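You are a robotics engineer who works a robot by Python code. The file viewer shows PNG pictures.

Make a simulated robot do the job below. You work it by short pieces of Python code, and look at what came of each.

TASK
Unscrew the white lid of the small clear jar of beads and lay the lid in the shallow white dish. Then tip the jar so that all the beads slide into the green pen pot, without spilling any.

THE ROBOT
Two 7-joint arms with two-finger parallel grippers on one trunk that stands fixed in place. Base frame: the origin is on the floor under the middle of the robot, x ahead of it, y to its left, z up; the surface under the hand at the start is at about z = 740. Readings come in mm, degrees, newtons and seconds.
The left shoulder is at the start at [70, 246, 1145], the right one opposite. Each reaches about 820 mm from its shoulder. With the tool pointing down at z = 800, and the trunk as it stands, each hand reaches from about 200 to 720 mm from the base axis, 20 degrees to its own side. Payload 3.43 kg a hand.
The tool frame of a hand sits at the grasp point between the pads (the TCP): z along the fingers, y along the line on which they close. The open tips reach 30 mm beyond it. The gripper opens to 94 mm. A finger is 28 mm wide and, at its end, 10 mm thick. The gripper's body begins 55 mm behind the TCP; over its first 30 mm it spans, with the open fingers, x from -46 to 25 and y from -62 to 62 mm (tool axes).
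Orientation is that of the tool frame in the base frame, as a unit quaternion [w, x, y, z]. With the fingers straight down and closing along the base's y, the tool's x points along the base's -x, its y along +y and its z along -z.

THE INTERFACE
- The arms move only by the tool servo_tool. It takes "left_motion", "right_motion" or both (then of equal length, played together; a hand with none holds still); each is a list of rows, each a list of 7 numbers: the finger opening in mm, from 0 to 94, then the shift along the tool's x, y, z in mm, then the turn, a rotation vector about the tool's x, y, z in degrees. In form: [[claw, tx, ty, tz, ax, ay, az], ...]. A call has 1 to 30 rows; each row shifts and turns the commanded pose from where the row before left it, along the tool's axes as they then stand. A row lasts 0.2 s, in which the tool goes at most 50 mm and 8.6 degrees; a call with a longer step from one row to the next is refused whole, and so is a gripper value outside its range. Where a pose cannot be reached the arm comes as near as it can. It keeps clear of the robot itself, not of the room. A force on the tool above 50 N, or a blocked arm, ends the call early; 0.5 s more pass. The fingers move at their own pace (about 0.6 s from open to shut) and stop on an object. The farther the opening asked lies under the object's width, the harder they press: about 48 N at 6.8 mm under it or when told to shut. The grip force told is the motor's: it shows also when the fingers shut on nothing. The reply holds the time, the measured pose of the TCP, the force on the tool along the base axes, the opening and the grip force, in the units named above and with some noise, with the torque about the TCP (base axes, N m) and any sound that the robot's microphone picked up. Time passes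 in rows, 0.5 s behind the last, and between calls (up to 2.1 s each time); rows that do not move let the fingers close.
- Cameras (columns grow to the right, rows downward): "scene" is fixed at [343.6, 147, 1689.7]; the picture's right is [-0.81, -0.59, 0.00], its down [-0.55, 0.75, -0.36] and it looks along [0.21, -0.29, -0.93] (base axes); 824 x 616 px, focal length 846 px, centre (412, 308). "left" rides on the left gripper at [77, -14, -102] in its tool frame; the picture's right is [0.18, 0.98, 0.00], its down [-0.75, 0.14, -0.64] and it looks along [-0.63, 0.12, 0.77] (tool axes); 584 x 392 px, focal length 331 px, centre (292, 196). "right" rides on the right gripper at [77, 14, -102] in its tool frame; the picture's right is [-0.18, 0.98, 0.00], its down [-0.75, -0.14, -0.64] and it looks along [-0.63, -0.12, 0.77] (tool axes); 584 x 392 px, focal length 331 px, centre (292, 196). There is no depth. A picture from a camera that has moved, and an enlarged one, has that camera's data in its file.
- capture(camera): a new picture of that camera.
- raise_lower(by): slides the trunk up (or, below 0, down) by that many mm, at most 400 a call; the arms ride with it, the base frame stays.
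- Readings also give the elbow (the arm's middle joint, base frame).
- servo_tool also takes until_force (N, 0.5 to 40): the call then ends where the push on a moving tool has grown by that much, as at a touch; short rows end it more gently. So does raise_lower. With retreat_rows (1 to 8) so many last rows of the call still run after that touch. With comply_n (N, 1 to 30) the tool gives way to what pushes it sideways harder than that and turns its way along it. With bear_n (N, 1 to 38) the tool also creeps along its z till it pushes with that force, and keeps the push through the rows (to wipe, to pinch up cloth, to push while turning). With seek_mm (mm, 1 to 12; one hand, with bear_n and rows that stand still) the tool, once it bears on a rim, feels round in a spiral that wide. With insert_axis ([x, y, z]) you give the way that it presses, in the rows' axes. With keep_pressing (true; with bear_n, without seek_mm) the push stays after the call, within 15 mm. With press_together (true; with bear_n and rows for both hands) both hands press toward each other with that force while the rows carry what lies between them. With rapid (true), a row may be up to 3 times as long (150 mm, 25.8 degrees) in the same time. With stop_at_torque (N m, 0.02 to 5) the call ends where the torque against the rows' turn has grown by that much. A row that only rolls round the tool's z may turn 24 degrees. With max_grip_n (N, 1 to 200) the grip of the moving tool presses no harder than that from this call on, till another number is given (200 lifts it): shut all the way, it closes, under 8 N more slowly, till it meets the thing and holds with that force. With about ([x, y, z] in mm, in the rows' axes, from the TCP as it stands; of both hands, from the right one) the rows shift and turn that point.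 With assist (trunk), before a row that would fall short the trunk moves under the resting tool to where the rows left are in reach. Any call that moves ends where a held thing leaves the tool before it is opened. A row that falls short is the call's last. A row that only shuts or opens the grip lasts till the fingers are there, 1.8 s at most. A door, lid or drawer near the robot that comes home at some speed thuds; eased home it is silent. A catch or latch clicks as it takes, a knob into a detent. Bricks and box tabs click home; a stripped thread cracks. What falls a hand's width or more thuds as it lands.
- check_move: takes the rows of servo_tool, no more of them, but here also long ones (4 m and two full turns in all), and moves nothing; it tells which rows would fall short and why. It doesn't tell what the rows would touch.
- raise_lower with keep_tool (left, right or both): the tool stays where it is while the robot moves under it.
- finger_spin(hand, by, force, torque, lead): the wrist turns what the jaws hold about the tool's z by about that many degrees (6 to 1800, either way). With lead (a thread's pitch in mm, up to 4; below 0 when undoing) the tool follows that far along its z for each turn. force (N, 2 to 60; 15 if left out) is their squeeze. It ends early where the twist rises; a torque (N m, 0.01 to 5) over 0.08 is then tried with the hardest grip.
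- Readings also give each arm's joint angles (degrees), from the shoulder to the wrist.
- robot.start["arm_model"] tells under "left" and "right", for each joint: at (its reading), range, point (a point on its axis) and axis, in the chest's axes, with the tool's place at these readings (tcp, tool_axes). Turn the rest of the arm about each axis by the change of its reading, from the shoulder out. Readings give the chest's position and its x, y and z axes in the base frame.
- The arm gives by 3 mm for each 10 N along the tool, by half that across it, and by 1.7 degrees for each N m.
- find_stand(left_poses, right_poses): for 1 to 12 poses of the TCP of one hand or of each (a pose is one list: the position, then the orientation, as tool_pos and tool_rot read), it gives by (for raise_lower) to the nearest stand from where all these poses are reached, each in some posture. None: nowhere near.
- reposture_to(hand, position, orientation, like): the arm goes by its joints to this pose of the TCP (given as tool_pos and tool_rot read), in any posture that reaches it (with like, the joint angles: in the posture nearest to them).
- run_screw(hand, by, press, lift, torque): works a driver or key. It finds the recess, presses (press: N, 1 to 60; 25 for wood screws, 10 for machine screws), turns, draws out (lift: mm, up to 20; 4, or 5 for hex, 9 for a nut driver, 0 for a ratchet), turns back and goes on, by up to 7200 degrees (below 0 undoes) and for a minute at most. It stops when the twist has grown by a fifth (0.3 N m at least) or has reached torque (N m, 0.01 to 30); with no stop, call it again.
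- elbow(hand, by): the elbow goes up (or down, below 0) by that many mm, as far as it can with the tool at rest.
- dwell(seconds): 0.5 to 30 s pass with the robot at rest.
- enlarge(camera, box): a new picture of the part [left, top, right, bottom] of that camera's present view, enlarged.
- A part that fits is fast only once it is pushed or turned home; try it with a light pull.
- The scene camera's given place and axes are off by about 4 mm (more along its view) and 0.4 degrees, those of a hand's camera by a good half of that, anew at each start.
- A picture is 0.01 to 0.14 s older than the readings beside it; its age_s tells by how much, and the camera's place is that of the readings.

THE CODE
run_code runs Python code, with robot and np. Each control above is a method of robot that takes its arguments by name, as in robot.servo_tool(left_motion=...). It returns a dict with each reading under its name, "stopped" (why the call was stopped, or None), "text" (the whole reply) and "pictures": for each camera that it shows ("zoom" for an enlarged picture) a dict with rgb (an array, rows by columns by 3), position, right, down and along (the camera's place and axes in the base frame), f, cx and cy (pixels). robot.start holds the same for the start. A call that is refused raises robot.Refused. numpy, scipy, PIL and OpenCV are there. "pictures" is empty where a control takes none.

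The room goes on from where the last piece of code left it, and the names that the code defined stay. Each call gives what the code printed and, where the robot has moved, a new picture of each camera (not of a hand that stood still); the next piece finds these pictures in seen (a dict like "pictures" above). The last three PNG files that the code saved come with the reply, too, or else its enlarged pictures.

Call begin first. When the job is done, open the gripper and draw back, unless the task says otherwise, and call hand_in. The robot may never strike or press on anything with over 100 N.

Request:
begin()

```text
The code runs in /workdir/runs/start0.
time: 0.0
left_tool_pos: [537.1, 159.5, 1123.7]
left_tool_rot: [0.002, 0.0, 1.0, 0.0]
left_contact_force: [0.6, 1.2, -0.2]
left_moment: [-0.01, -0.02, 0.01]
left_width: 94.2
left_grasp_force: 0.0
left_joint angles: [148.7, 14.7, 30.4, 84.3, -1.4, -89.5, 55.0]
left_elbow: [238.9, 304.2, 1374.1]
right_tool_pos: [491.3, -302.5, 1170.6]
right_tool_rot: [0.001, 0.001, 1.0, -0.001]
right_contact_force: [0.0, 0.2, -0.2]
right_moment: [0.02, -0.02, -0.03]
right_width: 94.0
right_grasp_force: 0.0
right_joint angles: [128.6, 55.9, 75.0, 92.2, 61.6, 135.3, 166.3]
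right_elbow: [219.3, -469.9, 1257.0]
trunk travel left (down, up): [-725.0, 115.0]
chest position: [-0.4, 0.6, 1144.4]
chest axes: [[1.0, -0.0002, -0.0001], [0.0002, 1.0, 0.0001], [0.0001, -0.0001, 1.0]]
at 0 s; pictures: scene, right, left
```

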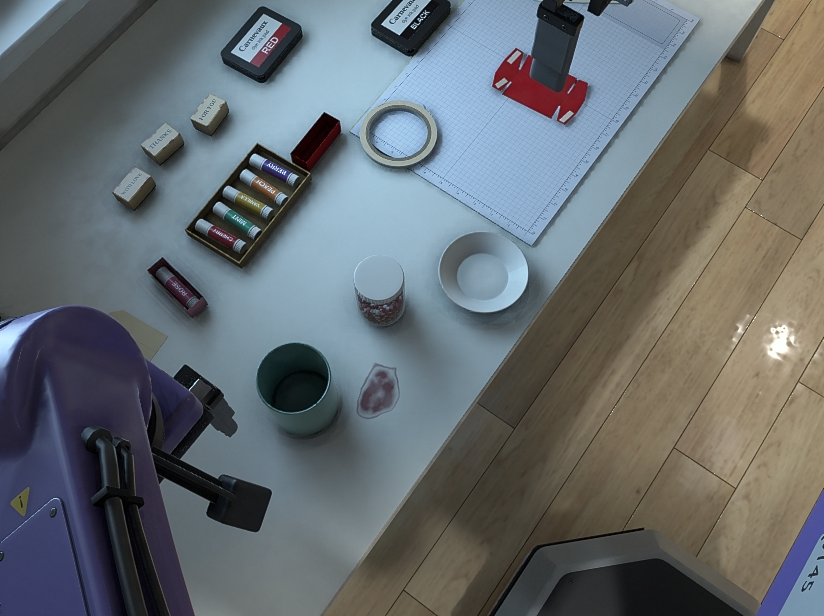

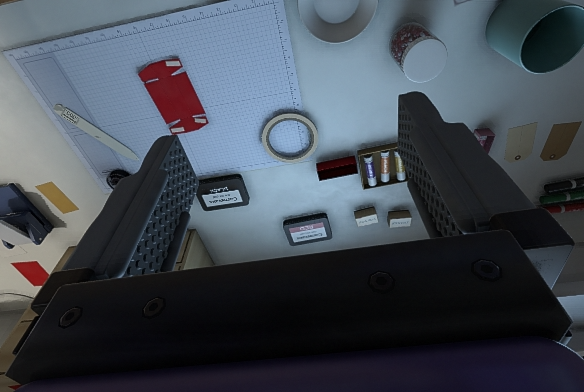

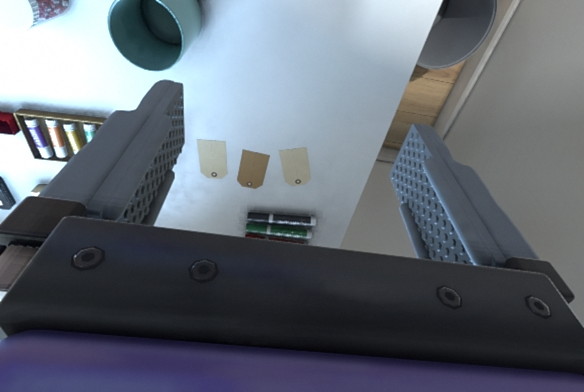

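```python
import json
print(robot.start.keys())
for k,v in robot.start['pictures'].items():
    print(k,{a:(b if a!='rgb' else b.shape) for a,b in v.items()})
print(robot.start['arm_model'])
r=robot.enlarge(camera='scene',box=[240,200,560,460])
print(r['text'])
r2=robot.enlarge(camera='scene',box=[330,240,430,340])
r3=robot.enlarge(camera='right',box=[370,0,584,120])
```

```text
dict_keys(['stopped', 'text', 'time', 'left_tool_pos', 'left_tool_rot', 'left_contact_force', 'left_moment', 'left_width', 'left_grasp_force', 'left_joint angles', 'left_elbow', 'right_tool_pos', 'right_tool_rot', 'right_contact_force', 'right_moment', 'right_width', 'right_grasp_force', 'right_joint angles', 'right_elbow', 'trunk travel left (down, up)', 'chest position', 'chest axes', 'pictures', 'arm_model'])
scene {'position': array([ 343.6,  147. , 1689.7]), 'right': array([-0.8104, -0.5859,  0.    ]), 'down': array([-0.5458,  0.7549, -0.3637]), 'along': array([ 0.2131, -0.2948, -0.9315]), 'f': 846.2, 'cx': 412.0, 'cy': 308.0, 'age_s': 0.031, 'rgb': (616, 824, 3)}
right {'position': array([ 414.3, -286.6, 1272.9]), 'right': array([1.839e-01, 9.830e-01, 5.000e-04]), 'down': array([ 0.7545, -0.1415,  0.6409]), 'along': array([ 0.63  , -0.1176, -0.7676]), 'f': 331.2, 'cx': 292.0, 'cy': 196.0, 'age_s': 0.052, 'rgb': (392, 584, 3)}
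left {'position': array([ 460.2,  145.7, 1226.7]), 'right': array([-1.853e-01,  9.826e-01, -1.000e-04]), 'down': array([0.752 , 0.1419, 0.6437]), 'along': array([ 0.6326,  0.1193, -0.7652]), 'f': 331.2, 'cx': 292.0, 'cy': 196.0, 'age_s': 0.042, 'rgb': (392, 584, 3)}
{'left': {'at': [148.66, 14.71, 30.41, 84.3, -1.4, -89.54, 54.97], 'range': [[-66.0, 170.0], [-23.0, 147.0], [-147.0, 147.0], [2.0, 144.0], [-164.0, 164.0], [-164.0, 164.0], [-172.0, 172.0]], 'point': [[69.8, 177.2, 0.1], [69.8, 246.4, 0.1], [113.5, 268.4, 71.8], [239.3, 305.4, 229.2], [342.7, 264.9, 227.3], [535.9, 159.8, 169.3], [536.0, 159.8, 114.3]], 'axis': [[0.0, -1.0, 0.0001], [-0.8542, 0.0, 0.52], [-0.503, -0.254, -0.8261], [0.3185, 0.8341, -0.4504], [-0.8495, 0.462, 0.2549], [-0.7094, -0.4974, 0.4993], [-0.0014, 0.0003, 1.0]], 'slides': [False, False, False, False, False, False, False], 'tcp': [536.2, 159.8, -20.7], 'tool_axes': [[-1.0, -0.0007, -0.0014], [-0.0007, 1.0, -0.0003], [0.0014, -0.0003, -1.0]]}, 'right': {'at': [128.59, 55.86, 75.05, 92.24, 61.6, 135.28, 166.27], 'range': [[-66.0, 170.0], [-23.0, 147.0], [-147.0, 147.0], [2.0, 144.0], [-164.0, 164.0], [-164.0, 164.0], [-172.0, 172.0]], 'point': [[69.8, -177.0, 0.1], [69.8, -246.2, 0.1], [107.9, -318.1, 30.5], [220.1, -469.7, 110.3], [316.3, -432.2, 151.3], [491.0, -301.6, 215.8], [491.0, -301.6, 160.8]], 'axis': [[0.0, -1.0, 0.0001], [0.6238, -0.0001, -0.7816], [0.4386, -0.8277, 0.3502], [-0.4358, 0.1449, 0.8883], [0.7682, 0.5741, 0.2832], [0.2065, 0.8413, -0.4996], [0.0003, 0.0006, -1.0]], 'slides': [False, False, False, False, False, False, False], 'tcp': [491.0, -301.5, 25.8], 'tool_axes': [[-1.0, 0.0011, -0.0003], [0.0011, 1.0, 0.0006], [0.0003, 0.0006, -1.0]]}}
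2.37 times; it has an f, cx and cy of its own
at 0 s; pictures: 002_zoom.png, 003_zoom.png, 004_zoom.png
```

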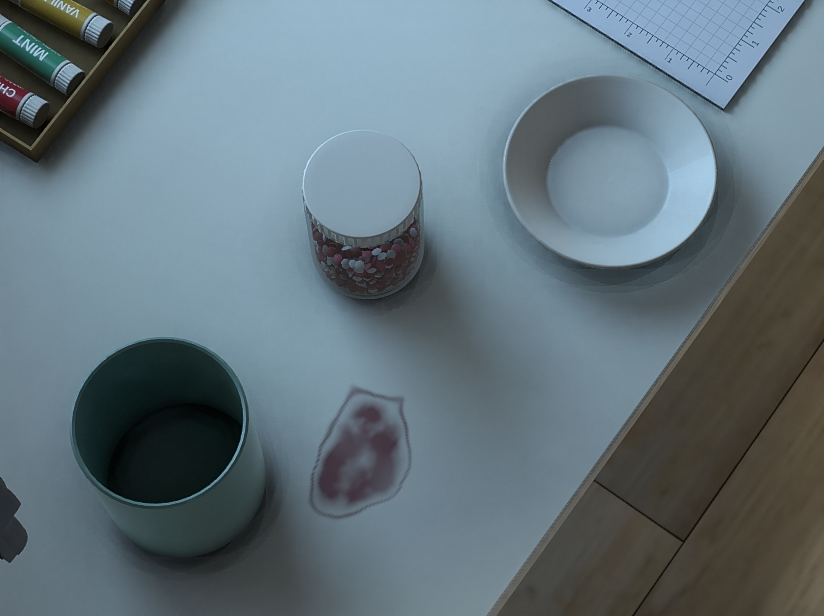

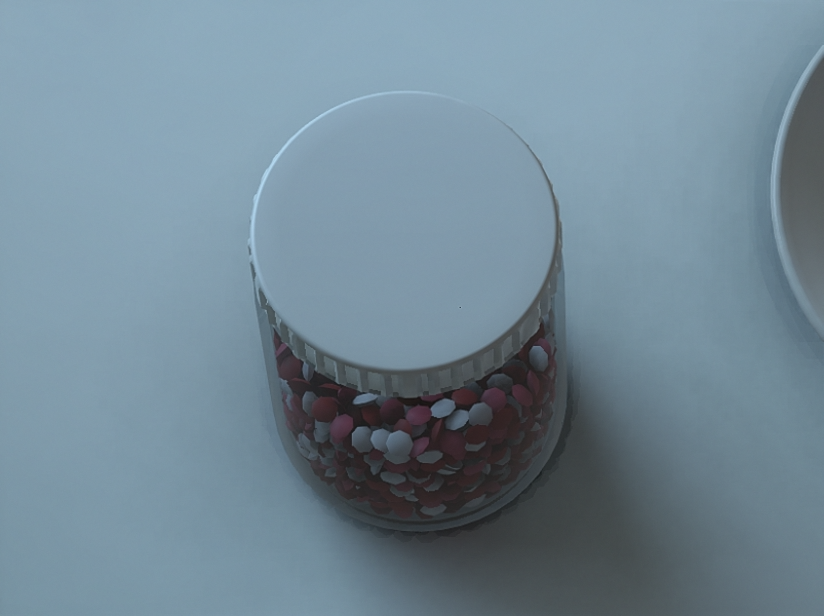

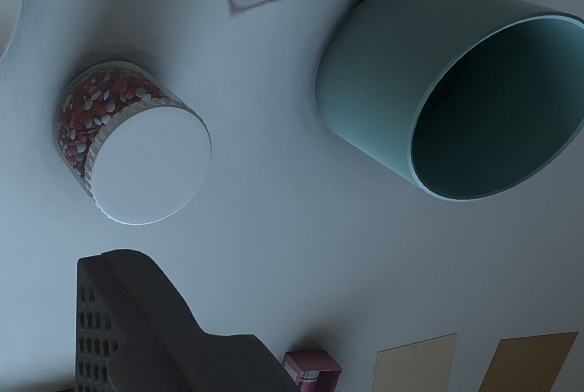

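```python
from scipy.spatial.transform import Rotation as Rot
from scipy.optimize import least_squares
from PIL import Image, ImageDraw
import cv2
def ray(p,u,v):
    d=np.array(p['along'])+np.array(p['right'])*(u-p['cx'])/p['f']+np.array(p['down'])*(v-p['cy'])/p['f']
    return np.array(p['position'],float),d/np.linalg.norm(d)
def onz(p,u,v,z):
    o,d=ray(p,u,v); return o+d*(z-o[2])/d[2]
def proj(p,X):
    X=np.atleast_2d(X)-np.array(p['position'])
    z=X@np.array(p['along'])
    return np.stack([p['cx']+p['f']*(X@np.array(p['right']))/z,p['cy']+p['f']*(X@np.array(p['down']))/z],1)
def tri(obs):
    A=np.zeros((3,3));b=np.zeros(3)
    for p,u,v in obs:
        o,d=ray(p,u,v);M=np.eye(3)-np.outer(d,d);A+=M;b+=M@o
    X=np.linalg.solve(A,b)
    return X,[np.linalg.norm(np.cross(X-ray(p,u,v)[0],ray(p,u,v)[1])) for p,u,v in obs]
def fitcirc(obs,x0):
    # obs: list of (pic, [(u,v)..]); horizontal circle
    def res(x):
        out=[]
        for p,pts in obs:
            for u,v in pts:
                P=onz(p,u,v,x[2]); out.append(np.hypot(P[0]-x[0],P[1]-x[1])-x[3])
        return out
    s=least_squares(res,x0); return s.x.round(1),np.round(s.fun,1)
zs=r['pictures']['zoom'];zj=r2['pictures']['zoom'];zr=r3['pictures']['zoom']
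print('lid',fitcirc([(zj,[(405,91),(251,235),(405,371),(559,225),(298,133),(517,130),(298,330),(515,329)]),(zr,[(165,107),(211,150),(135,224),(92,185),(190,202),(112,133)])],[450,-50,800,25]))
print('pot',fitcirc([(zs,[(165,338),(71,425),(155,506),(249,415),(100,362),(222,480)]),(zr,[(555,14),(411,155),(465,201),(450,66),(540,175)])],[450,50,840,40]))
for z in (755,760,765): print('dish',z,fitcirc([(zs,[(608,75),(503,168),(612,267),(717,175)])],[400,-150,z,50]) if 0 else [onz(zs,u,v,z).round(0) for u,v in [(608,75),(503,168),(612,267),(717,175)]])
print('jar bottom front',onz(zj,420,532,740), 'pot bottom',onz(zs,185,557,740))
s=robot.start['pictures']['scene']
print('table edge',onz(s,330,605,740),onz(s,720,60,740))
```

```text
lid (array([ 593.6, -137.8,  815.9,   28.2]), array([ 0.8,  1.4, -1.4, -1.4,  1.4,  0.1, -0.4, -1.8,  2.3,  0.9, -2.7,
       -0.3, -0.3,  1.5]))
pot (array([ 387.6, -124.4, 1369.6,  227. ]), array([ -9.7,  11.5,   9.7, -11.8,   1.4,  -1.1,   3.2,  -6.5,   0.8,
        -5.2,   7.6]))
dish 755 [array([ 546., -281.,  755.]), array([ 560., -206.,  755.]), array([ 484., -194.,  755.]), array([ 469., -267.,  755.])]
dish 760 [array([ 545., -279.,  760.]), array([ 559., -205.,  760.]), array([ 484., -192.,  760.]), array([ 469., -265.,  760.])]
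dish 765 [array([ 544., -277.,  765.]), array([ 557., -203.,  765.]), array([ 483., -191.,  765.]), array([ 468., -263.,  765.])]
jar bottom front [ 576.78768361 -112.98848045  740.        ] pot bottom [569.30976742  44.15320128 740.        ]
table edge [433.32481956 171.14832332 740.        ] [ 433.5042772  -692.62572846  740.        ]
at 0 s; pictures: none, as the robot has not moved
```

```python
pl=robot.start['pictures']['left']
print('pot',fitcirc([(zs,[(165,338),(71,425),(155,506),(249,415),(100,362),(222,480)]),(zr,[(555,14),(411,155),(465,201),(450,66),(540,175)])],[590,20,840,45]))
r4=robot.enlarge(camera='left',box=[0,0,240,160]); zl=r4['pictures']['zoom']
r5=robot.enlarge(camera='right',box=[280,0,480,130]); zr2=r5['pictures']['zoom']
```

```text
pot (array([592. ,  13. , 834.2,  39.4]), array([ 0.8,  1.7, -2. , -1.4,  2.2, -2.2,  3.6, -1.4, -2.8,  1.9, -0.4]))
at 0 s; pictures: 005_zoom.png, 006_zoom.png
```

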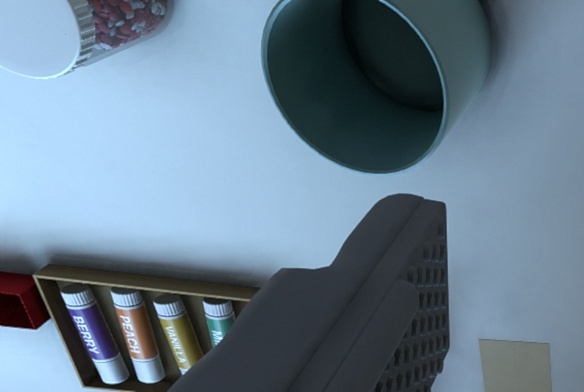

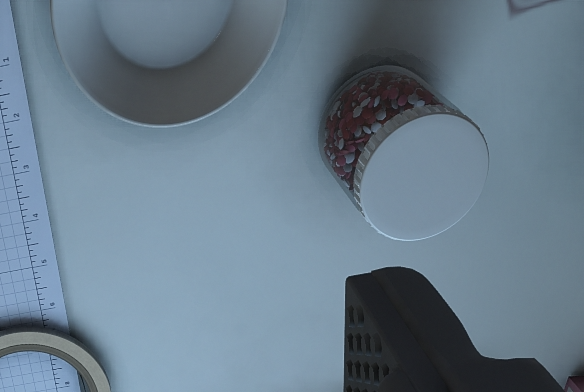

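```python
ST=dict(robot.start)
def upd(r):
    global ST
    for k,v in r.items():
        if k not in('pictures','text'): ST[k]=v
    return r
def q2R(q): return Rot.from_quat([q[1],q[2],q[3],q[0]]).as_matrix()
def R2q(R):
    q=Rot.from_matrix(R).as_quat(); return [float(q[3]),float(q[0]),float(q[1]),float(q[2])]
def pose(h): return np.array(ST[h+'_tool_pos'],float),q2R(ST[h+'_tool_rot'])
def Rz(a): return Rot.from_euler('z',a,degrees=True).as_matrix()
def Rax(ax,a): return Rot.from_rotvec(np.array(ax,float)/np.linalg.norm(ax)*np.radians(a)).as_matrix()
RD=np.array([[-1,0,0],[0,1,0],[0,0,-1.]])
def down(yaw): return Rz(yaw)@RD
def side(head,tilt):
    z=np.array([np.cos(np.radians(head))*np.cos(np.radians(tilt)),np.sin(np.radians(head))*np.cos(np.radians(tilt)),-np.sin(np.radians(tilt))])
    x=np.array([0,0,1.])-z*z[2];x/=np.linalg.norm(x)
    return np.stack([x,np.cross(z,x),z],1)
def mkrows(p,R,wps,claw,step=30,ang=7):
    rows=[]
    for p1,R1 in wps:
        p1=np.array(p1,float)
        rv=Rot.from_matrix(R.T@R1).as_rotvec()
        n=int(max(1,np.ceil(np.linalg.norm(p1-p)/step-1e-6),np.ceil(np.degrees(np.linalg.norm(rv))/ang-1e-6)))
        d=(p1-p)/n; dR=Rot.from_rotvec(rv/n).as_matrix()
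        for i in range(n):
            rows.append([float(claw)]+[float(a) for a in R.T@d]+[float(a) for a in np.degrees(rv/n)])
            R=R@dR
        p=p1;R=R1
    return rows
def show(h,r=None):
    p,R=pose(h)
    print(h,'t',ST['time'],'p',p,'z',R[:,2].round(3),'x',R[:,0].round(3),'F',ST[h+'_contact_force'],'M',ST[h+'_moment'],'w',ST[h+'_width'],'g',ST[h+'_grasp_force'],'J',ST[h+'_joint angles'],'stop',ST['stopped'])
CL={'left':94,'right':94}
def go(h,p1=None,R1=None,claw=None,step=30,ang=7,wps=None,quiet=False,**kw):
    p,R=pose(h)
    if claw is not None: CL[h]=claw
    if wps is None: wps=[(p if p1 is None else p1,R if R1 is None else R1)]
    rows=mkrows(p,R,wps,CL[h],step,ang)
    for i in range(0,len(rows),30):
        r=upd(robot.servo_tool(**{h+'_motion':rows[i:i+30]},**kw))
        if r['stopped']: print('STOP',r['text']);break
    if not quiet: show(h)
    return r
def chk(h,wps,step=400,ang=40):
    p,R=pose(h)
    rows=mkrows(p,R,wps,CL[h],step,ang)
    r=robot.check_move(**{h+'_motion':rows}); print(len(rows),r['text']); return r
chk('right',[([570,-150,930],down(0))])
r=go('right',[570,-150,930],down(0))
print(r['text'])
```

```text
1 every row is in reach
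right t 2.6 p [ 568.8 -150.   931.2] z [-0.    -0.002 -1.   ] x [-1.     0.002 -0.   ] F [0.1, 0.8, -0.1] M [0.05, -0.01, -0.02] w 94.0 g 0.0 J [63.1, 27.4, 124.6, 82.9, 12.1, 135.4, 173.5] stop None
time: 2.6
left_tool_pos: [537.3, 159.5, 1123.6]
left_tool_rot: [0.002, 0.0, 1.0, 0.0]
left_contact_force: [0.1, 0.0, 0.2]
left_moment: [-0.01, 0.01, 0.0]
left_width: 94.2
left_grasp_force: 0.0
left_joint angles: [148.6, 14.7, 30.4, 84.3, -1.4, -89.5, 55.0]
left_elbow: [238.9, 304.2, 1374.1]
right_tool_pos: [568.8, -150.0, 931.2]
right_tool_rot: [0.0, 0.001, 1.0, -0.001]
right_contact_force: [0.1, 0.8, -0.1]
right_moment: [0.05, -0.01, -0.02]
right_width: 94.0
right_grasp_force: 0.0
right_joint angles: [63.1, 27.4, 124.6, 82.9, 12.1, 135.4, 173.5]
right_elbow: [319.0, -357.4, 1040.0]
right joints allow a turn about the tool's z of: [30.0, -360.0]
trunk travel left (down, up): [-725.0, 115.0]
chest position: [-0.5, 0.7, 1144.6]
chest axes: [[1.0, 0.0, -0.0001], [0.0, 1.0, 0.0], [0.0001, 0.0, 1.0]]
at 3 s; pictures: scene, right
```

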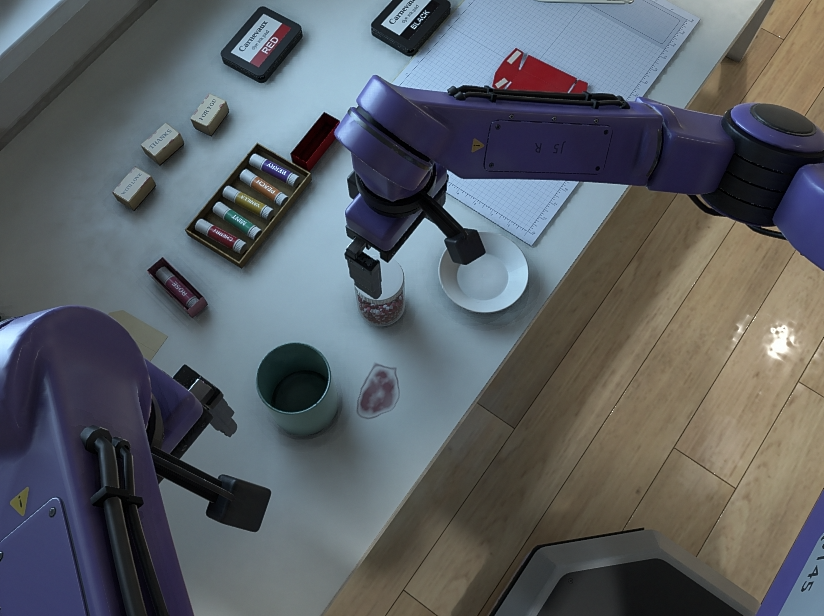

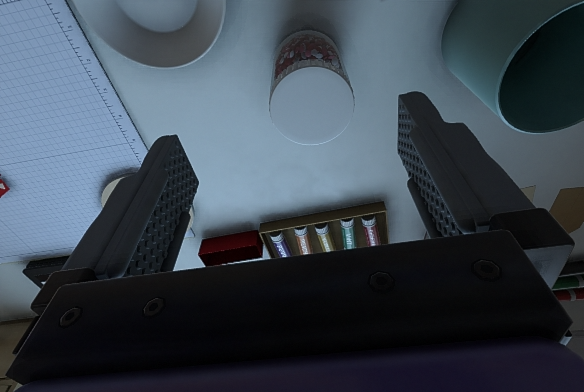

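```python
def zoom(cam,box): return robot.enlarge(camera=cam,box=[int(b) for b in box])['pictures']['zoom']
def zoomat(cam,X,half=60,pic=None):
    p=pic or robot.capture(camera=cam)['pictures'][cam]
    u,v=proj(p,X)[0]; H,W=p['rgb'].shape[:2]
    hw=half*W/H
    u=min(max(u,hw),W-hw); v=min(max(v,half),H-half)
    return zoom(cam,[u-hw,v-half,u+hw,v+half])
A=zoomat('right',[594,-138,790],70)
go('right',[500,-100,890],down(0))
Bf=robot.capture(camera='right')['pictures']['right']
B=zoomat('right',[594,-138,785],70,Bf)
Bp=zoomat('right',[592,13,800],110,Bf)
```

```text
right t 3.9 p [501.5 -98.9 889.8] z [ 0.004 -0.002 -1.   ] x [-1.     0.002 -0.004] F [0.1, -0.8, 0.3] M [0.03, -0.06, 0.02] w 94.0 g 0.0 J [47.4, 22.3, 131.7, 97.0, -7.7, 145.9, 173.7] stop None
at 4 s; pictures: scene, right, 011_zoom.png, 014_zoom.png, 015_zoom.png
```

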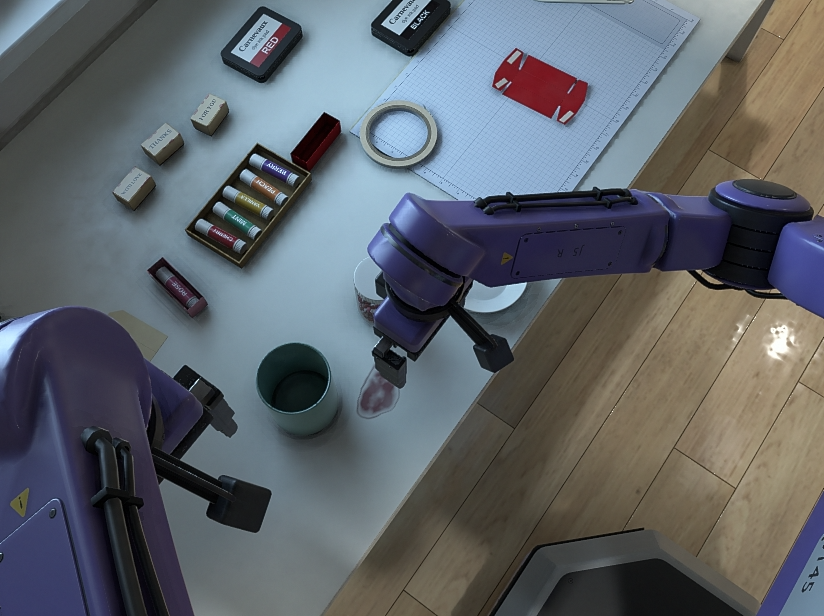

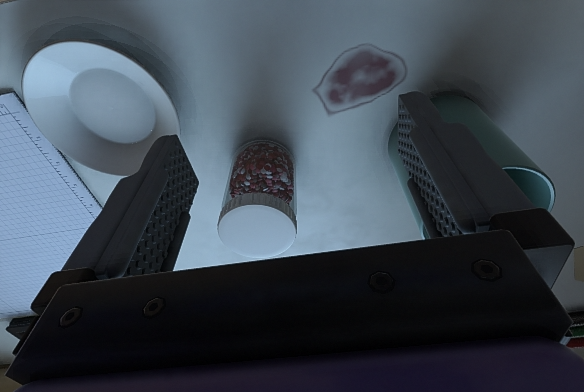

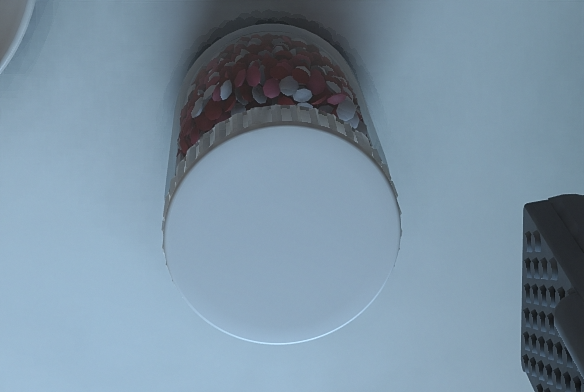

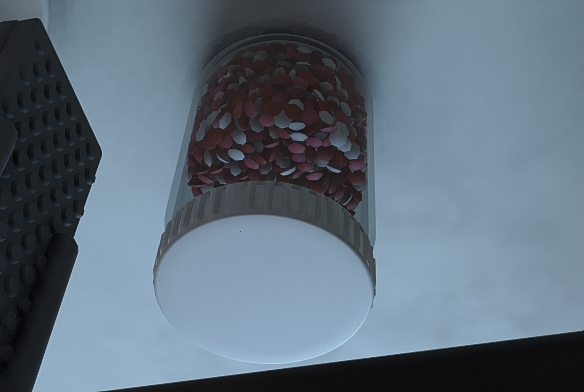

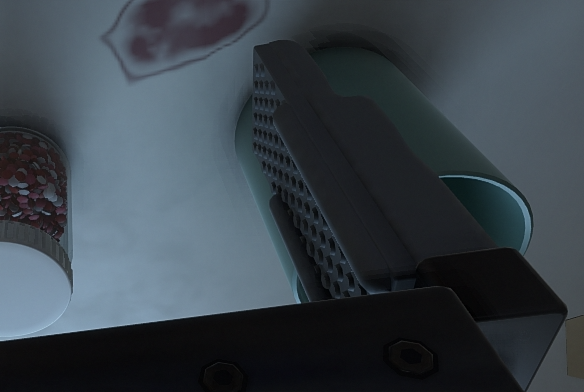

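```python
lidA=[(283,124),(165,238),(276,344),(400,236),(198,159),(368,158),(200,313),(365,310)]
lidB=[(258,214),(154,283),(272,363),(374,298),(188,234),(340,238),(190,339),(345,341)]
print('lid AB',fitcirc([(A,lidA),(B,lidB)],[594,-138,816,28]))
print('lid AB+zr',fitcirc([(A,lidA),(B,lidB),(zr2,[(441,113),(489,160),(410,240),(360,195)])],[594,-138,816,28]))
def circ(c,r,z,n=90):
    a=np.linspace(0,2*np.pi,n); return np.stack([c[0]+r*np.cos(a),c[1]+r*np.sin(a),np.full(n,z)],1)
def overlay(p,curves,name,gain=1.5,sc=2):
    im=Image.fromarray(np.clip(p['rgb'].astype(float)*gain,0,255).astype(np.uint8)); im=im.resize((im.width*sc,im.height*sc),Image.LANCZOS)
    d=ImageDraw.Draw(im)
    for c in curves:
        for u,v in proj(p,c)*sc: d.ellipse([u-1,v-1,u+1,v+1],fill=(255,255,0))
    im.save(name)
x=fitcirc([(A,lidA),(B,lidB)],[594,-138,816,28])[0]
overlay(B,[circ(x,x[3],x[2]),circ(x,x[3],x[2]-12),circ(x,x[3],740)],'oB.png')
go('right',[560,-20,940],down(0))
Cf=robot.capture(camera='right')['pictures']['right']
Cp=zoomat('right',[592,13,820],90,Cf)
overlay(Cp,[circ([592,13],39.4,834),circ([592,13],39.4,740)],'oC.png')
```

```text
lid AB (array([ 587.7, -141.8,  829.6,   27.3]), array([ 0.2,  0.6, -0. , -0.2,  0.7, -0.5, -0.1, -0.1, -0.3,  0.1, -0.1,
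        0.8, -0.8,  0.2, -0.4,  0.1]))
lid AB+zr (array([ 586.8, -141.7,  830.4,   27.3]), array([-0.4,  0.4,  0.4, -0.3,  0.2, -0.9,  0.2,  0.2, -0.5, -0.2, -0.1,
        0.9, -1.1,  0.2, -0.6,  0.2,  1.5,  0.1, -1.2,  1.1]))
right t 5.5 p [557.8 -18.8 937.9] z [-0.006  0.006 -1.   ] x [-1.    -0.006  0.006] F [-0.5, 0.2, -0.6] M [-0.02, 0.03, 0.01] w 94.0 g 0.1 J [61.8, 4.9, 129.3, 72.7, -7.8, 145.1, 171.7] stop None
at 5 s; pictures: scene, right, oB.png, oC.png
```

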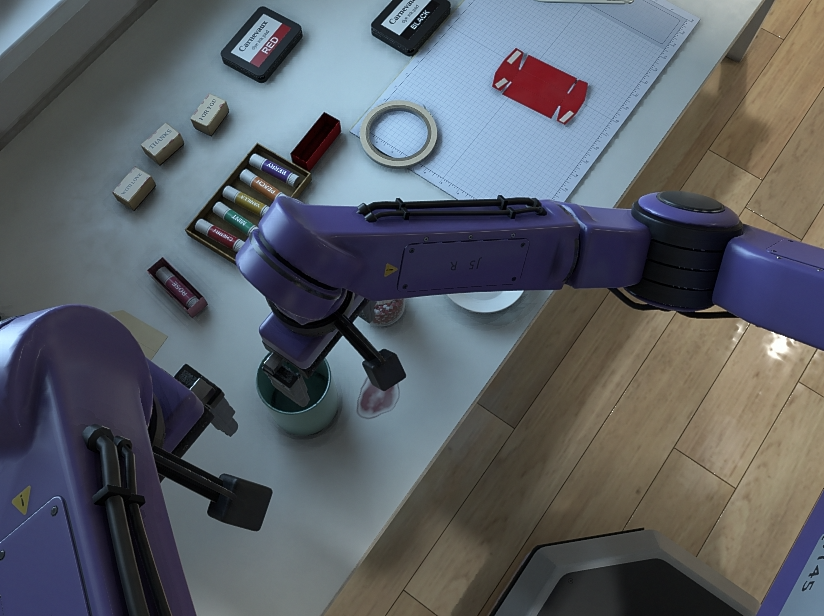

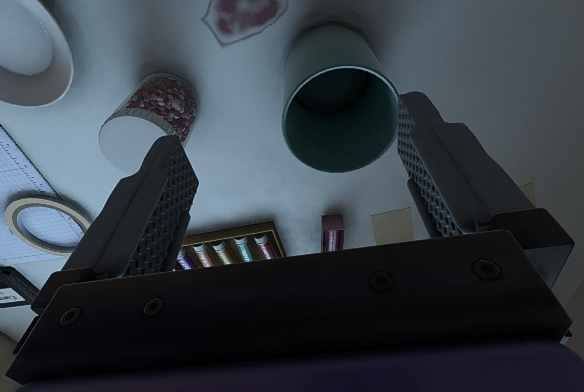

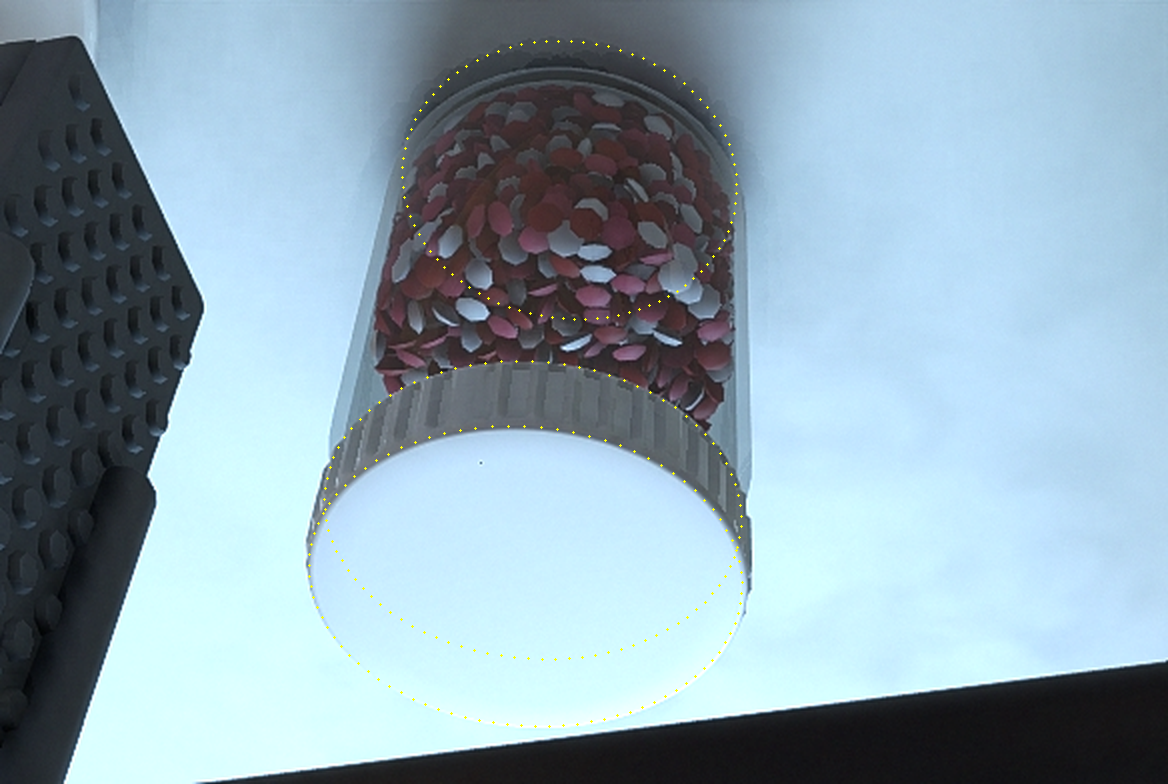

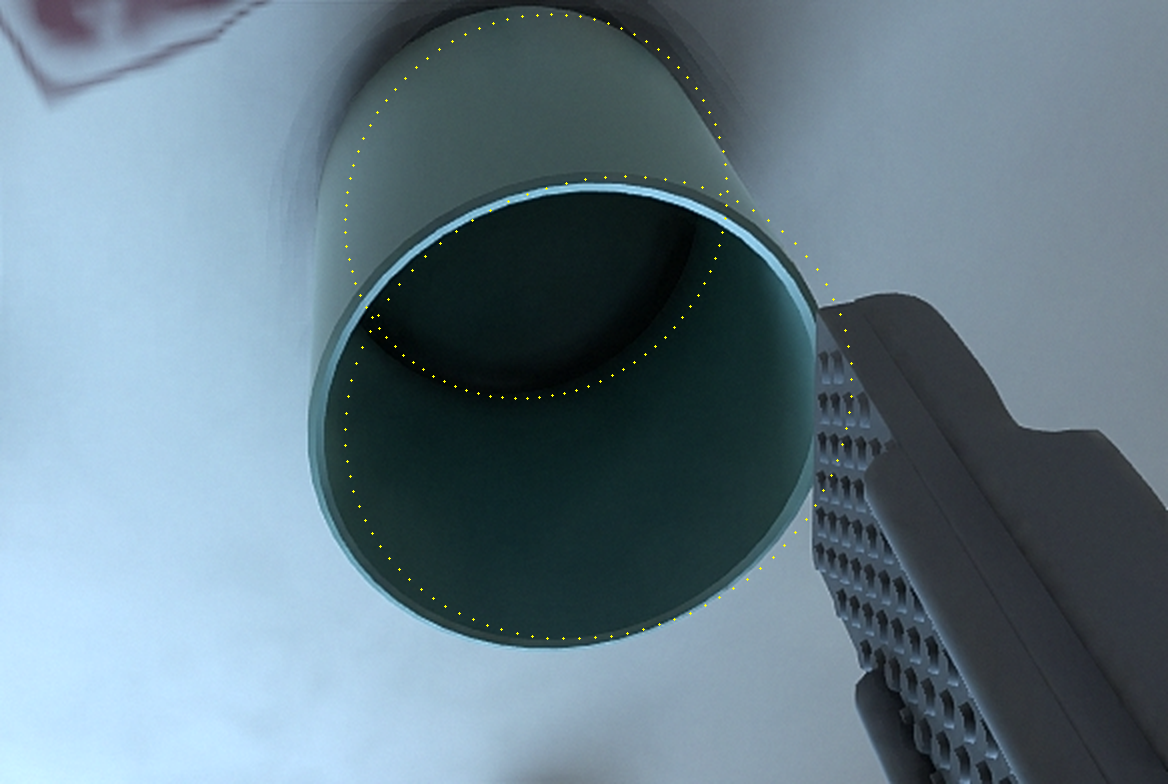

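```python
potC=[(300,90),(154,220),(272,324),(200,118),(385,122),(180,285),(365,295)]
potB=[(470,172),(533,225),(508,186)]
potR=[(555,14),(411,155),(465,201),(450,66),(540,175)]
potL=[(263,55),(380,174),(447,100),(310,145),(425,35)]
print('pot C,B,R',fitcirc([(Cp,potC),(Bp,potB),(zr,potR)],[590,10,836,40]))
print('pot C,B,R,L',fitcirc([(Cp,potC),(Bp,potB),(zr,potR),(zl,potL)],[590,10,836,40]))
print('stain tip',tri([(Cp,25,50),(Bp,129,81),(zr,232,14)]))
print('stain tip+scene',tri([(Cp,25,50),(Bp,129,81),(zr,232,14),(zs,354,387)]))
print('dish', fitcirc([(Bf,[(70,41),(21,85),(120,175),(178,125),(140,68),(50,141)]),(Cf,[(73,65),(35,106),(55,10)]),(zr2,[(160,127),(51,5),(286,5),(85,90),(250,85)])],[510,-240,760,54]))
J=np.array([587.5,-141.8])
for head in (-20,-30,-40):
  for tilt in (15,):
    R=side(head,tilt); G=np.array([J[0],J[1],785])
    p=G-12*R[:,2]
    hz=np.array([np.cos(np.radians(head)),np.sin(np.radians(head)),0])
    print(head,tilt)
    chk('left',[(p-hz*110+[0,0,150],R),(p-hz*110,R),(p,R)])
```

```text
pot C,B,R (array([586.3,   7.1, 844. ,  38.7]), array([-1.1, -0.5,  0.2,  0.5,  0. , -0.3,  1.7,  0.1, -0.9, -1. ,  1.4,
       -0.3, -1.1,  1. ,  0.2]))
pot C,B,R,L (array([587.1,   8.7, 841.2,  38.9]), array([-1.8,  1. ,  1.3,  0.9, -1.1,  1.4,  1.7, -1.4, -0.9, -2.1,  1.2,
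       -0.6, -0.9,  0.6,  0.7, -0.2, -1.9,  1.2, -2.5,  3.3]))
stain tip (array([548.97783426, -78.24135112, 744.37088571]), [np.float64(1.251263011881095), np.float64(0.9580171628375169), np.float64(1.796970210873163)])
stain tip+scene (array([552.03064186, -76.46199167, 738.21895542]), [np.float64(2.682709421966989), np.float64(2.3753752155116015), np.float64(3.347491767419511), np.float64(5.148434030003527)])
dish (array([ 508.6, -241.3,  768. ,   53.6]), array([-1.3,  1.3,  0.4, -1. , -3.2,  0.9,  1.3,  0.6,  4.6, -1.4,  0.8,
       -0.6, -1.9, -0.5]))
-20 15
7 every row is in reach
-30 15
6 every row is in reach
-40 15
6 every row is in reach
at 5 s; pictures: scene
```

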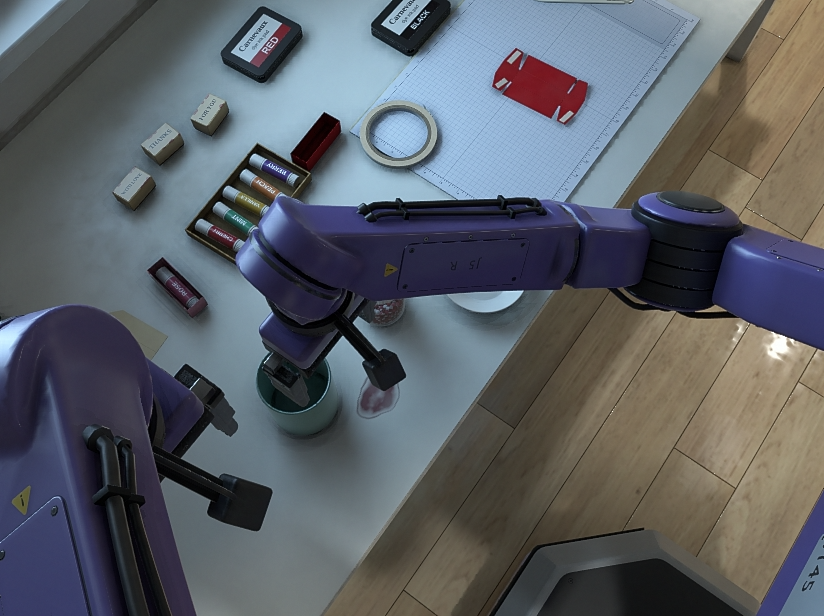

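```python
go('right',[480,-70,920],down(0),claw=30)
go('right',[480,-70,795],down(0))
r=go('right',[480,-70,762],down(0),step=2,until_force=3)
print(r['text'])
r=upd(robot.dwell(seconds=0.5)); show('right')
go('right',[480,-70,900],down(0))
```

```text
right t 6.9 p [478.1 -70.8 921.7] z [ 0.004  0.004 -1.   ] x [-1.     0.002 -0.004] F [-0.2, 0.5, 0.1] M [0.0, 0.0, -0.03] w 30.0 g 0.1 J [50.9, 20.0, 129.5, 100.4, -11.1, 154.2, 173.7] stop None
right t 8.4 p [482.2 -69.5 794.7] z [-0.004 -0.006 -1.   ] x [-1.     0.002  0.004] F [-1.2, -0.5, 0.2] M [-0.03, -0.02, -0.02] w 30.0 g 0.0 J [31.7, 12.5, 136.8, 92.1, -20.4, 136.4, 173.6] stop None
STOP time: 11.8
left_tool_pos: [537.2, 159.5, 1123.5]
left_tool_rot: [0.002, 0.0, 1.0, 0.0]
left_contact_force: [0.8, -0.4, -0.4]
left_moment: [0.01, -0.01, 0.01]
left_width: 94.2
left_grasp_force: 0.2
left_joint angles: [148.6, 14.7, 30.4, 84.3, -1.4, -89.5, 55.0]
left_elbow: [238.9, 304.2, 1374.1]
right_tool_pos: [480.2, -69.8, 769.6]
right_tool_rot: [-0.001, 0.001, 1.0, -0.003]
right_contact_force: [0.8, -0.3, 0.4]
right_moment: [-0.01, -0.03, 0.01]
right_width: 30.0
right_grasp_force: 0.0
right_joint angles: [28.4, 10.6, 138.7, 90.0, -22.0, 132.3, 173.5]
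right_elbow: [224.5, -278.3, 902.2]
right joints allow a turn about the tool's z of: [10.0, -360.0]
trunk travel left (down, up): [-725.0, 115.0]
chest position: [-0.5, 0.7, 1144.6]
chest axes: [[1.0, 0.0, -0.0001], [0.0, 1.0, 0.0], [0.0001, 0.0, 1.0]]
stopped in row 15 (right hand): the force on the tool changed by as much as was asked; the commanded pose now lies on the row's line, as far along as the tool got
right t 11.8 p [480.2 -69.8 769.6] z [-0.002 -0.006 -1.   ] x [-1.     0.002  0.002] F [0.8, -0.3, 0.4] M [-0.01, -0.03, 0.01] w 30.0 g 0.0 J [28.4, 10.6, 138.7, 90.0, -22.0, 132.3, 173.5] stop stopped in row 15 (right hand): the force on the tool changed by as much as was asked; the commanded pose now lies on the row's line, as far along as the tool got
time: 11.8
left_tool_pos: [537.2, 159.5, 1123.5]
left_tool_rot: [0.002, 0.0, 1.0, 0.0]
left_contact_force: [0.8, -0.4, -0.4]
left_moment: [0.01, -0.01, 0.01]
left_width: 94.2
left_grasp_force: 0.2
left_joint angles: [148.6, 14.7, 30.4, 84.3, -1.4, -89.5, 55.0]
left_elbow: [238.9, 304.2, 1374.1]
right_tool_pos: [480.2, -69.8, 769.6]
right_tool_rot: [-0.001, 0.001, 1.0, -0.003]
right_contact_force: [0.8, -0.3, 0.4]
right_moment: [-0.01, -0.03, 0.01]
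right_width: 30.0
right_grasp_force: 0.0
right_joint angles: [28.4, 10.6, 138.7, 90.0, -22.0, 132.3, 173.5]
right_elbow: [224.5, -278.3, 902.2]
right joints allow a turn about the tool's z of: [10.0, -360.0]
trunk travel left (down, up): [-725.0, 115.0]
chest position: [-0.5, 0.7, 1144.6]
chest axes: [[1.0, 0.0, -0.0001], [0.0, 1.0, 0.0], [0.0001, 0.0, 1.0]]
stopped in row 15 (right hand): the force on the tool changed by as much as was asked; the commanded pose now lies on the row's line, as far along as the tool got
right t 12.4 p [480.2 -69.7 769.6] z [-0.002 -0.006 -1.   ] x [-1.     0.002  0.002] F [-1.2, -0.6, 0.3] M [0.02, -0.03, 0.0] w 30.0 g 0.0 J [28.4, 10.6, 138.7, 90.0, -22.0, 132.3, 173.5] stop None
right t 13.9 p [480.3 -70.5 901.3] z [-0.002  0.006 -1.   ] x [-1.    -0.006  0.002] F [-0.1, -0.1, 0.2] M [0.0, 0.01, 0.0] w 30.0 g 0.1 J [45.9, 18.2, 132.6, 100.0, -17.3, 155.2, 169.0] stop None
at 14 s; pictures: scene, right
```

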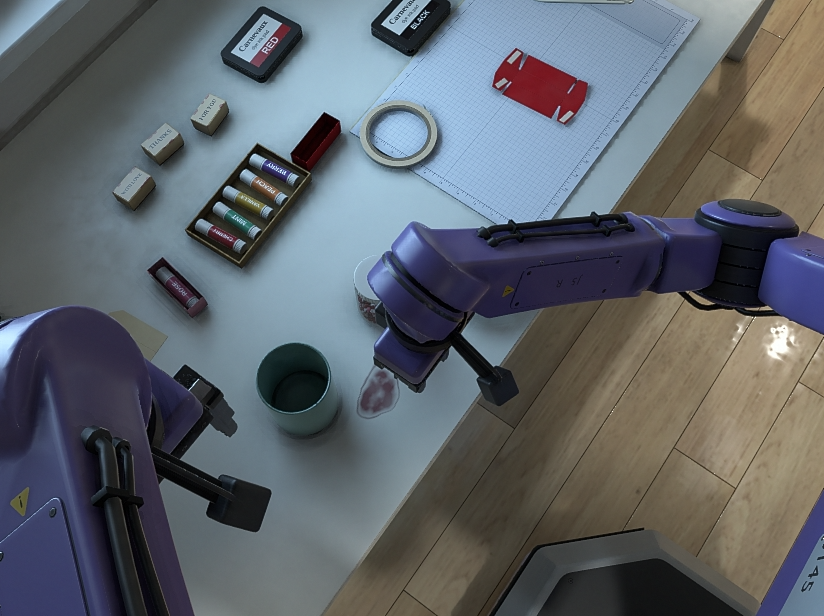

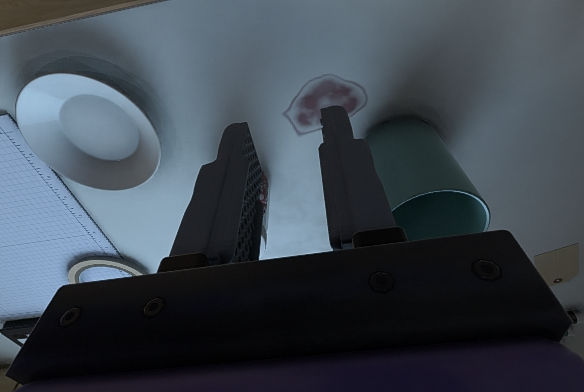

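```python
def settle(h,t=0.5):
    upd(robot.dwell(seconds=t))
def goto(h,p1,R1,claw=None,tol=0.7,n=2,**kw):
    r=go(h,p1,R1,claw=claw,quiet=True,**kw)
    if r['stopped']: show(h); return r
    for i in range(n):
        settle(h); p,R=pose(h)
        if np.linalg.norm(p-p1)<tol and np.degrees(np.linalg.norm(Rot.from_matrix(R.T@R1).as_rotvec()))<0.3: break
        r=go(h,p1,R1,quiet=True)
    show(h); return r
V={}
for yaw,xy in ((0,[570,-142]),(90,[587,-160]),(180,[604,-142])):
    goto('right',np.array(xy+[895.]),down(yaw),claw=94)
    V[yaw]=zoomat('right',[587,-142,810],85)
```

```text
right t 17.2 p [ 570.3 -142.6  894.7] z [ 0.002  0.008 -1.   ] x [-1.     0.    -0.002] F [0.2, -0.7, -0.6] M [0.02, 0.03, 0.0] w 94.0 g 0.1 J [50.3, 17.8, 140.3, 81.0, -13.7, 144.5, 159.2] stop None
right t 22.3 p [ 586.8 -160.5  895.3] z [ 0.003 -0.003 -1.   ] x [-0.006 -1.     0.003] F [0.4, -0.4, 0.0] M [0.01, -0.01, -0.03] w 94.0 g 0.1 J [63.9, 27.5, 119.7, 76.8, 19.7, 124.3, 87.7] stop None
right t 27.3 p [ 605.  -143.6  894.4] z [-0.004 -0.002 -1.   ] x [ 1.    -0.    -0.004] F [1.0, 0.3, -0.3] M [0.0, 0.01, 0.05] w 94.0 g 0.1 J [75.5, 25.1, 103.8, 68.6, 38.1, 112.8, 4.7] stop None
at 27 s; pictures: scene, right, 037_zoom.png, 044_zoom.png, 051_zoom.png
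```

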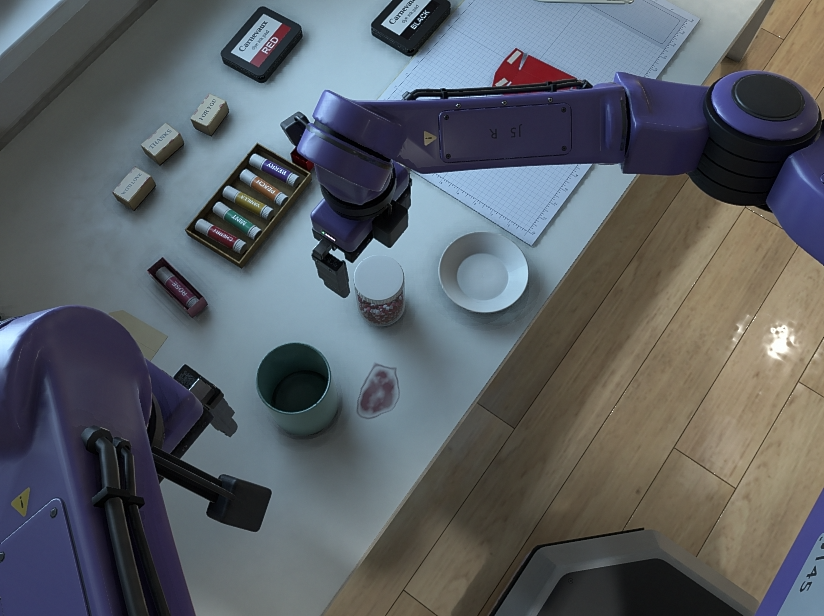

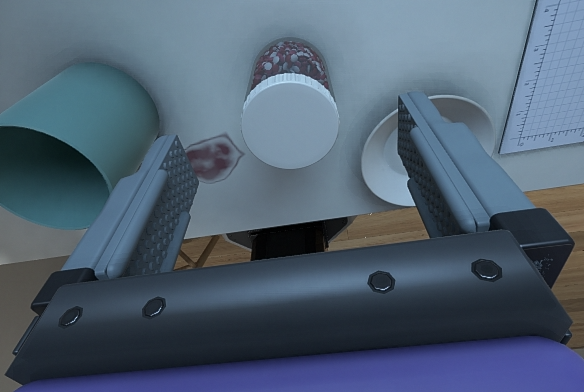

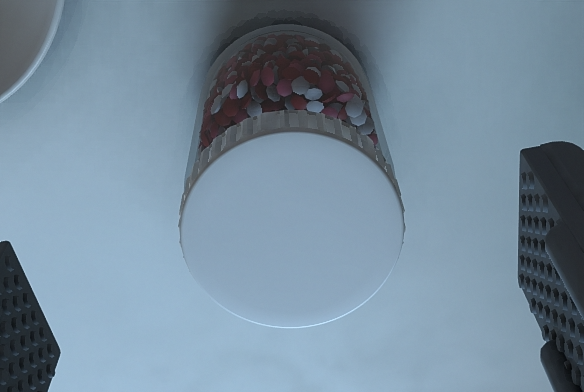

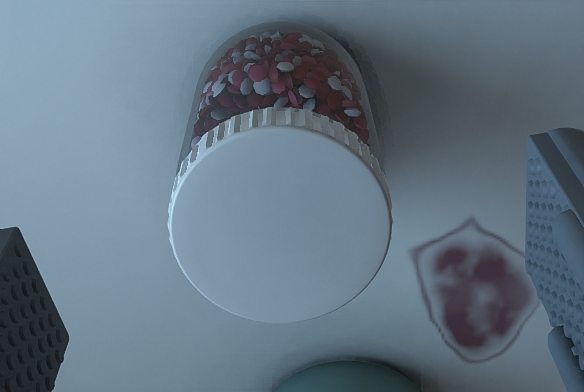

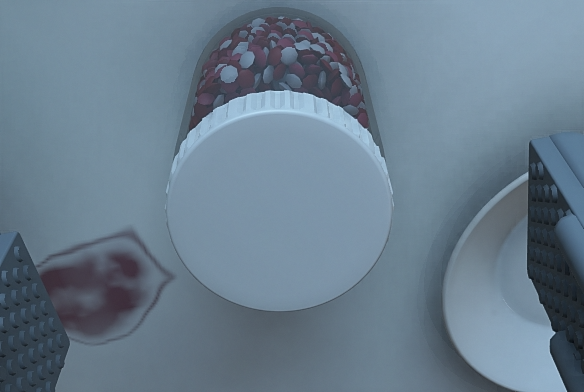

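```python
P={0:[(293,131),(182,232),(288,328),(403,228),(214,160),(372,160),(215,301),(368,298)],
   90:[(281,125),(171,224),(277,322),(391,222),(203,154),(360,154),(203,295),(357,293)],
   180:[(281,110),(167,209),(279,311),(393,208),(200,139),(361,139),(200,282),(360,281)]}
for y in P: print(y,[fitcirc([(V[y],P[y])],[587,-142,z,27])[0] if 0 else None for z in (826,)][0], np.mean([onz(V[y],u,v,826) for u,v in P[y]],0).round(1))
def corr(p,c):
    M=np.stack([p['right'],p['down'],p['along']],1)
    q=dict(p); q['position']=np.array(p['position'])+M@c[:3]
    M2=M@Rot.from_rotvec(np.radians(c[3:6])).as_matrix()
    q['right'],q['down'],q['along']=M2[:,0],M2[:,1],M2[:,2]
    return q
stain=[(Cp,25,50),(Bp,129,81),(zr,232,14),(V[90],410,252),(V[180],177,279)]
def res(x):
    c=x[:6];out=list(c[:3]/2.5*0.4)+list(c[3:]/0.25*0.4)
    for p,pts in [(A,lidA),(B,lidB)]+[(V[y],P[y]) for y in P]:
        q=corr(p,c)
        for u,v in pts:
            X=onz(q,u,v,x[8]); out.append(np.hypot(X[0]-x[6],X[1]-x[7])-x[9])
    for p,u,v in stain:
        X=onz(corr(p,c),u,v,739.7); out+=list((X[:2]-x[10:12])*0.5)
    for p,pts in [(Cp,potC),(Bp,potB),(zr,potR)]:
        q=corr(p,c)
        for u,v in pts:
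            X=onz(q,u,v,x[14]); out.append(0.5*(np.hypot(X[0]-x[12],X[1]-x[13])-x[15]))
    return out
s_=least_squares(res,[0,0,0,0,0,0,587,-142,826,27,550,-78,587,8,840,39])
print(s_.x.round(2)); print(np.round(s_.fun,1))
CR=s_.x[:6]
```

```text
0 None [ 588.8 -143.1  826. ]
90 None [ 590.4 -142.2  826. ]
180 None [ 591.  -139.1  826. ]
[ 3.8700e+00 -6.3300e+00  9.8500e+00  5.4000e-01 -7.7000e-01  5.0000e-01
  5.8938e+02 -1.4118e+02  8.1428e+02  2.7780e+01  5.4469e+02 -8.1190e+01
  5.8853e+02  8.2300e+00  8.2841e+02  3.8840e+01]
[ 0.6 -1.   1.6  0.9 -1.2  0.8  0.6 -0.2 -0.9  0.4  0.5  0.3 -1.1 -0.2
 -0.9  0.8 -0.2 -0.  -0.8 -0.7  0.3 -0.6 -0.6  0.2  0.4 -0.3 -0.1 -0.6
  0.5 -0.4  0.5 -0.3  0.1  0.7  0.   1.   0.3 -0.   0.2  1.  -0.4 -0.3
  0.8  0.1  0.6 -0.8  0.8  3.5  0.4  1.6  0.1 -0.3  4.  -1.  -5.3 -3.7
 -0.1 -0.2 -0.2  0.5  0.6 -0.3  0.8 -0.7 -0.2 -0.9  0.4  0.1 -0.3  0.4
 -0. ]
at 27 s; pictures: none, as the robot has not moved
```

```python
stain=[(Cp,25,50),(Bp,129,81),(zr,232,14),(V[90],410,252),(V[180],132,229)]
s_=least_squares(res,[0,0,0,0,0,0,587,-142,826,27,550,-78,587,8,840,39])
np.set_printoptions(suppress=True,linewidth=160)
print(s_.x.round(2)); print(np.round(s_.fun,1))
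CR=s_.x[:6]
x=s_.x[6:10]
overlay(corr(B,CR),[circ(x,x[3],x[2]),circ(x,x[3],x[2]-12),circ(x,x[3],740)],'oB.png')
overlay(corr(V[180],CR),[circ(x,x[3],x[2]),circ(x,x[3],x[2]-12),circ(x,x[3],740)],'oV.png')
xp=s_.x[12:16]
overlay(corr(Cp,CR),[circ(xp,xp[3],xp[2]),circ(xp,xp[3],740)],'oC.png')
```

```text
[   2.42   -2.11    4.21   -0.04   -0.28    0.32  589.48 -140.99  824.59   27.52  551.21  -76.66  589.67    8.78  838.09   38.95]
[ 0.4 -0.3  0.7 -0.1 -0.5  0.5  0.1 -0.1 -0.2  0.2  0.2 -0.2 -0.7  0.2 -0.4  0.1 -0.1  0.6 -0.9  0.1 -0.4 -0.1 -0.6  0.3  0.5 -0.6  0.1 -0.8  0.6 -0.6  0.6
 -0.7  0.1  0.8 -0.1  1.1 -0.   0.1  0.   0.6 -0.2 -0.2  0.4  0.1  0.4 -0.5  0.   0.3  0.2 -0.5 -0.3 -0.3  0.2  0.4 -0.2  0.2 -0.1 -0.1 -0.4  0.7  0.3 -0.3
  0.4 -0.1 -0.4 -0.6  0.1 -0.1 -0.   0.1  0.5]
at 27 s; pictures: oB.png, oV.png, oC.png
```

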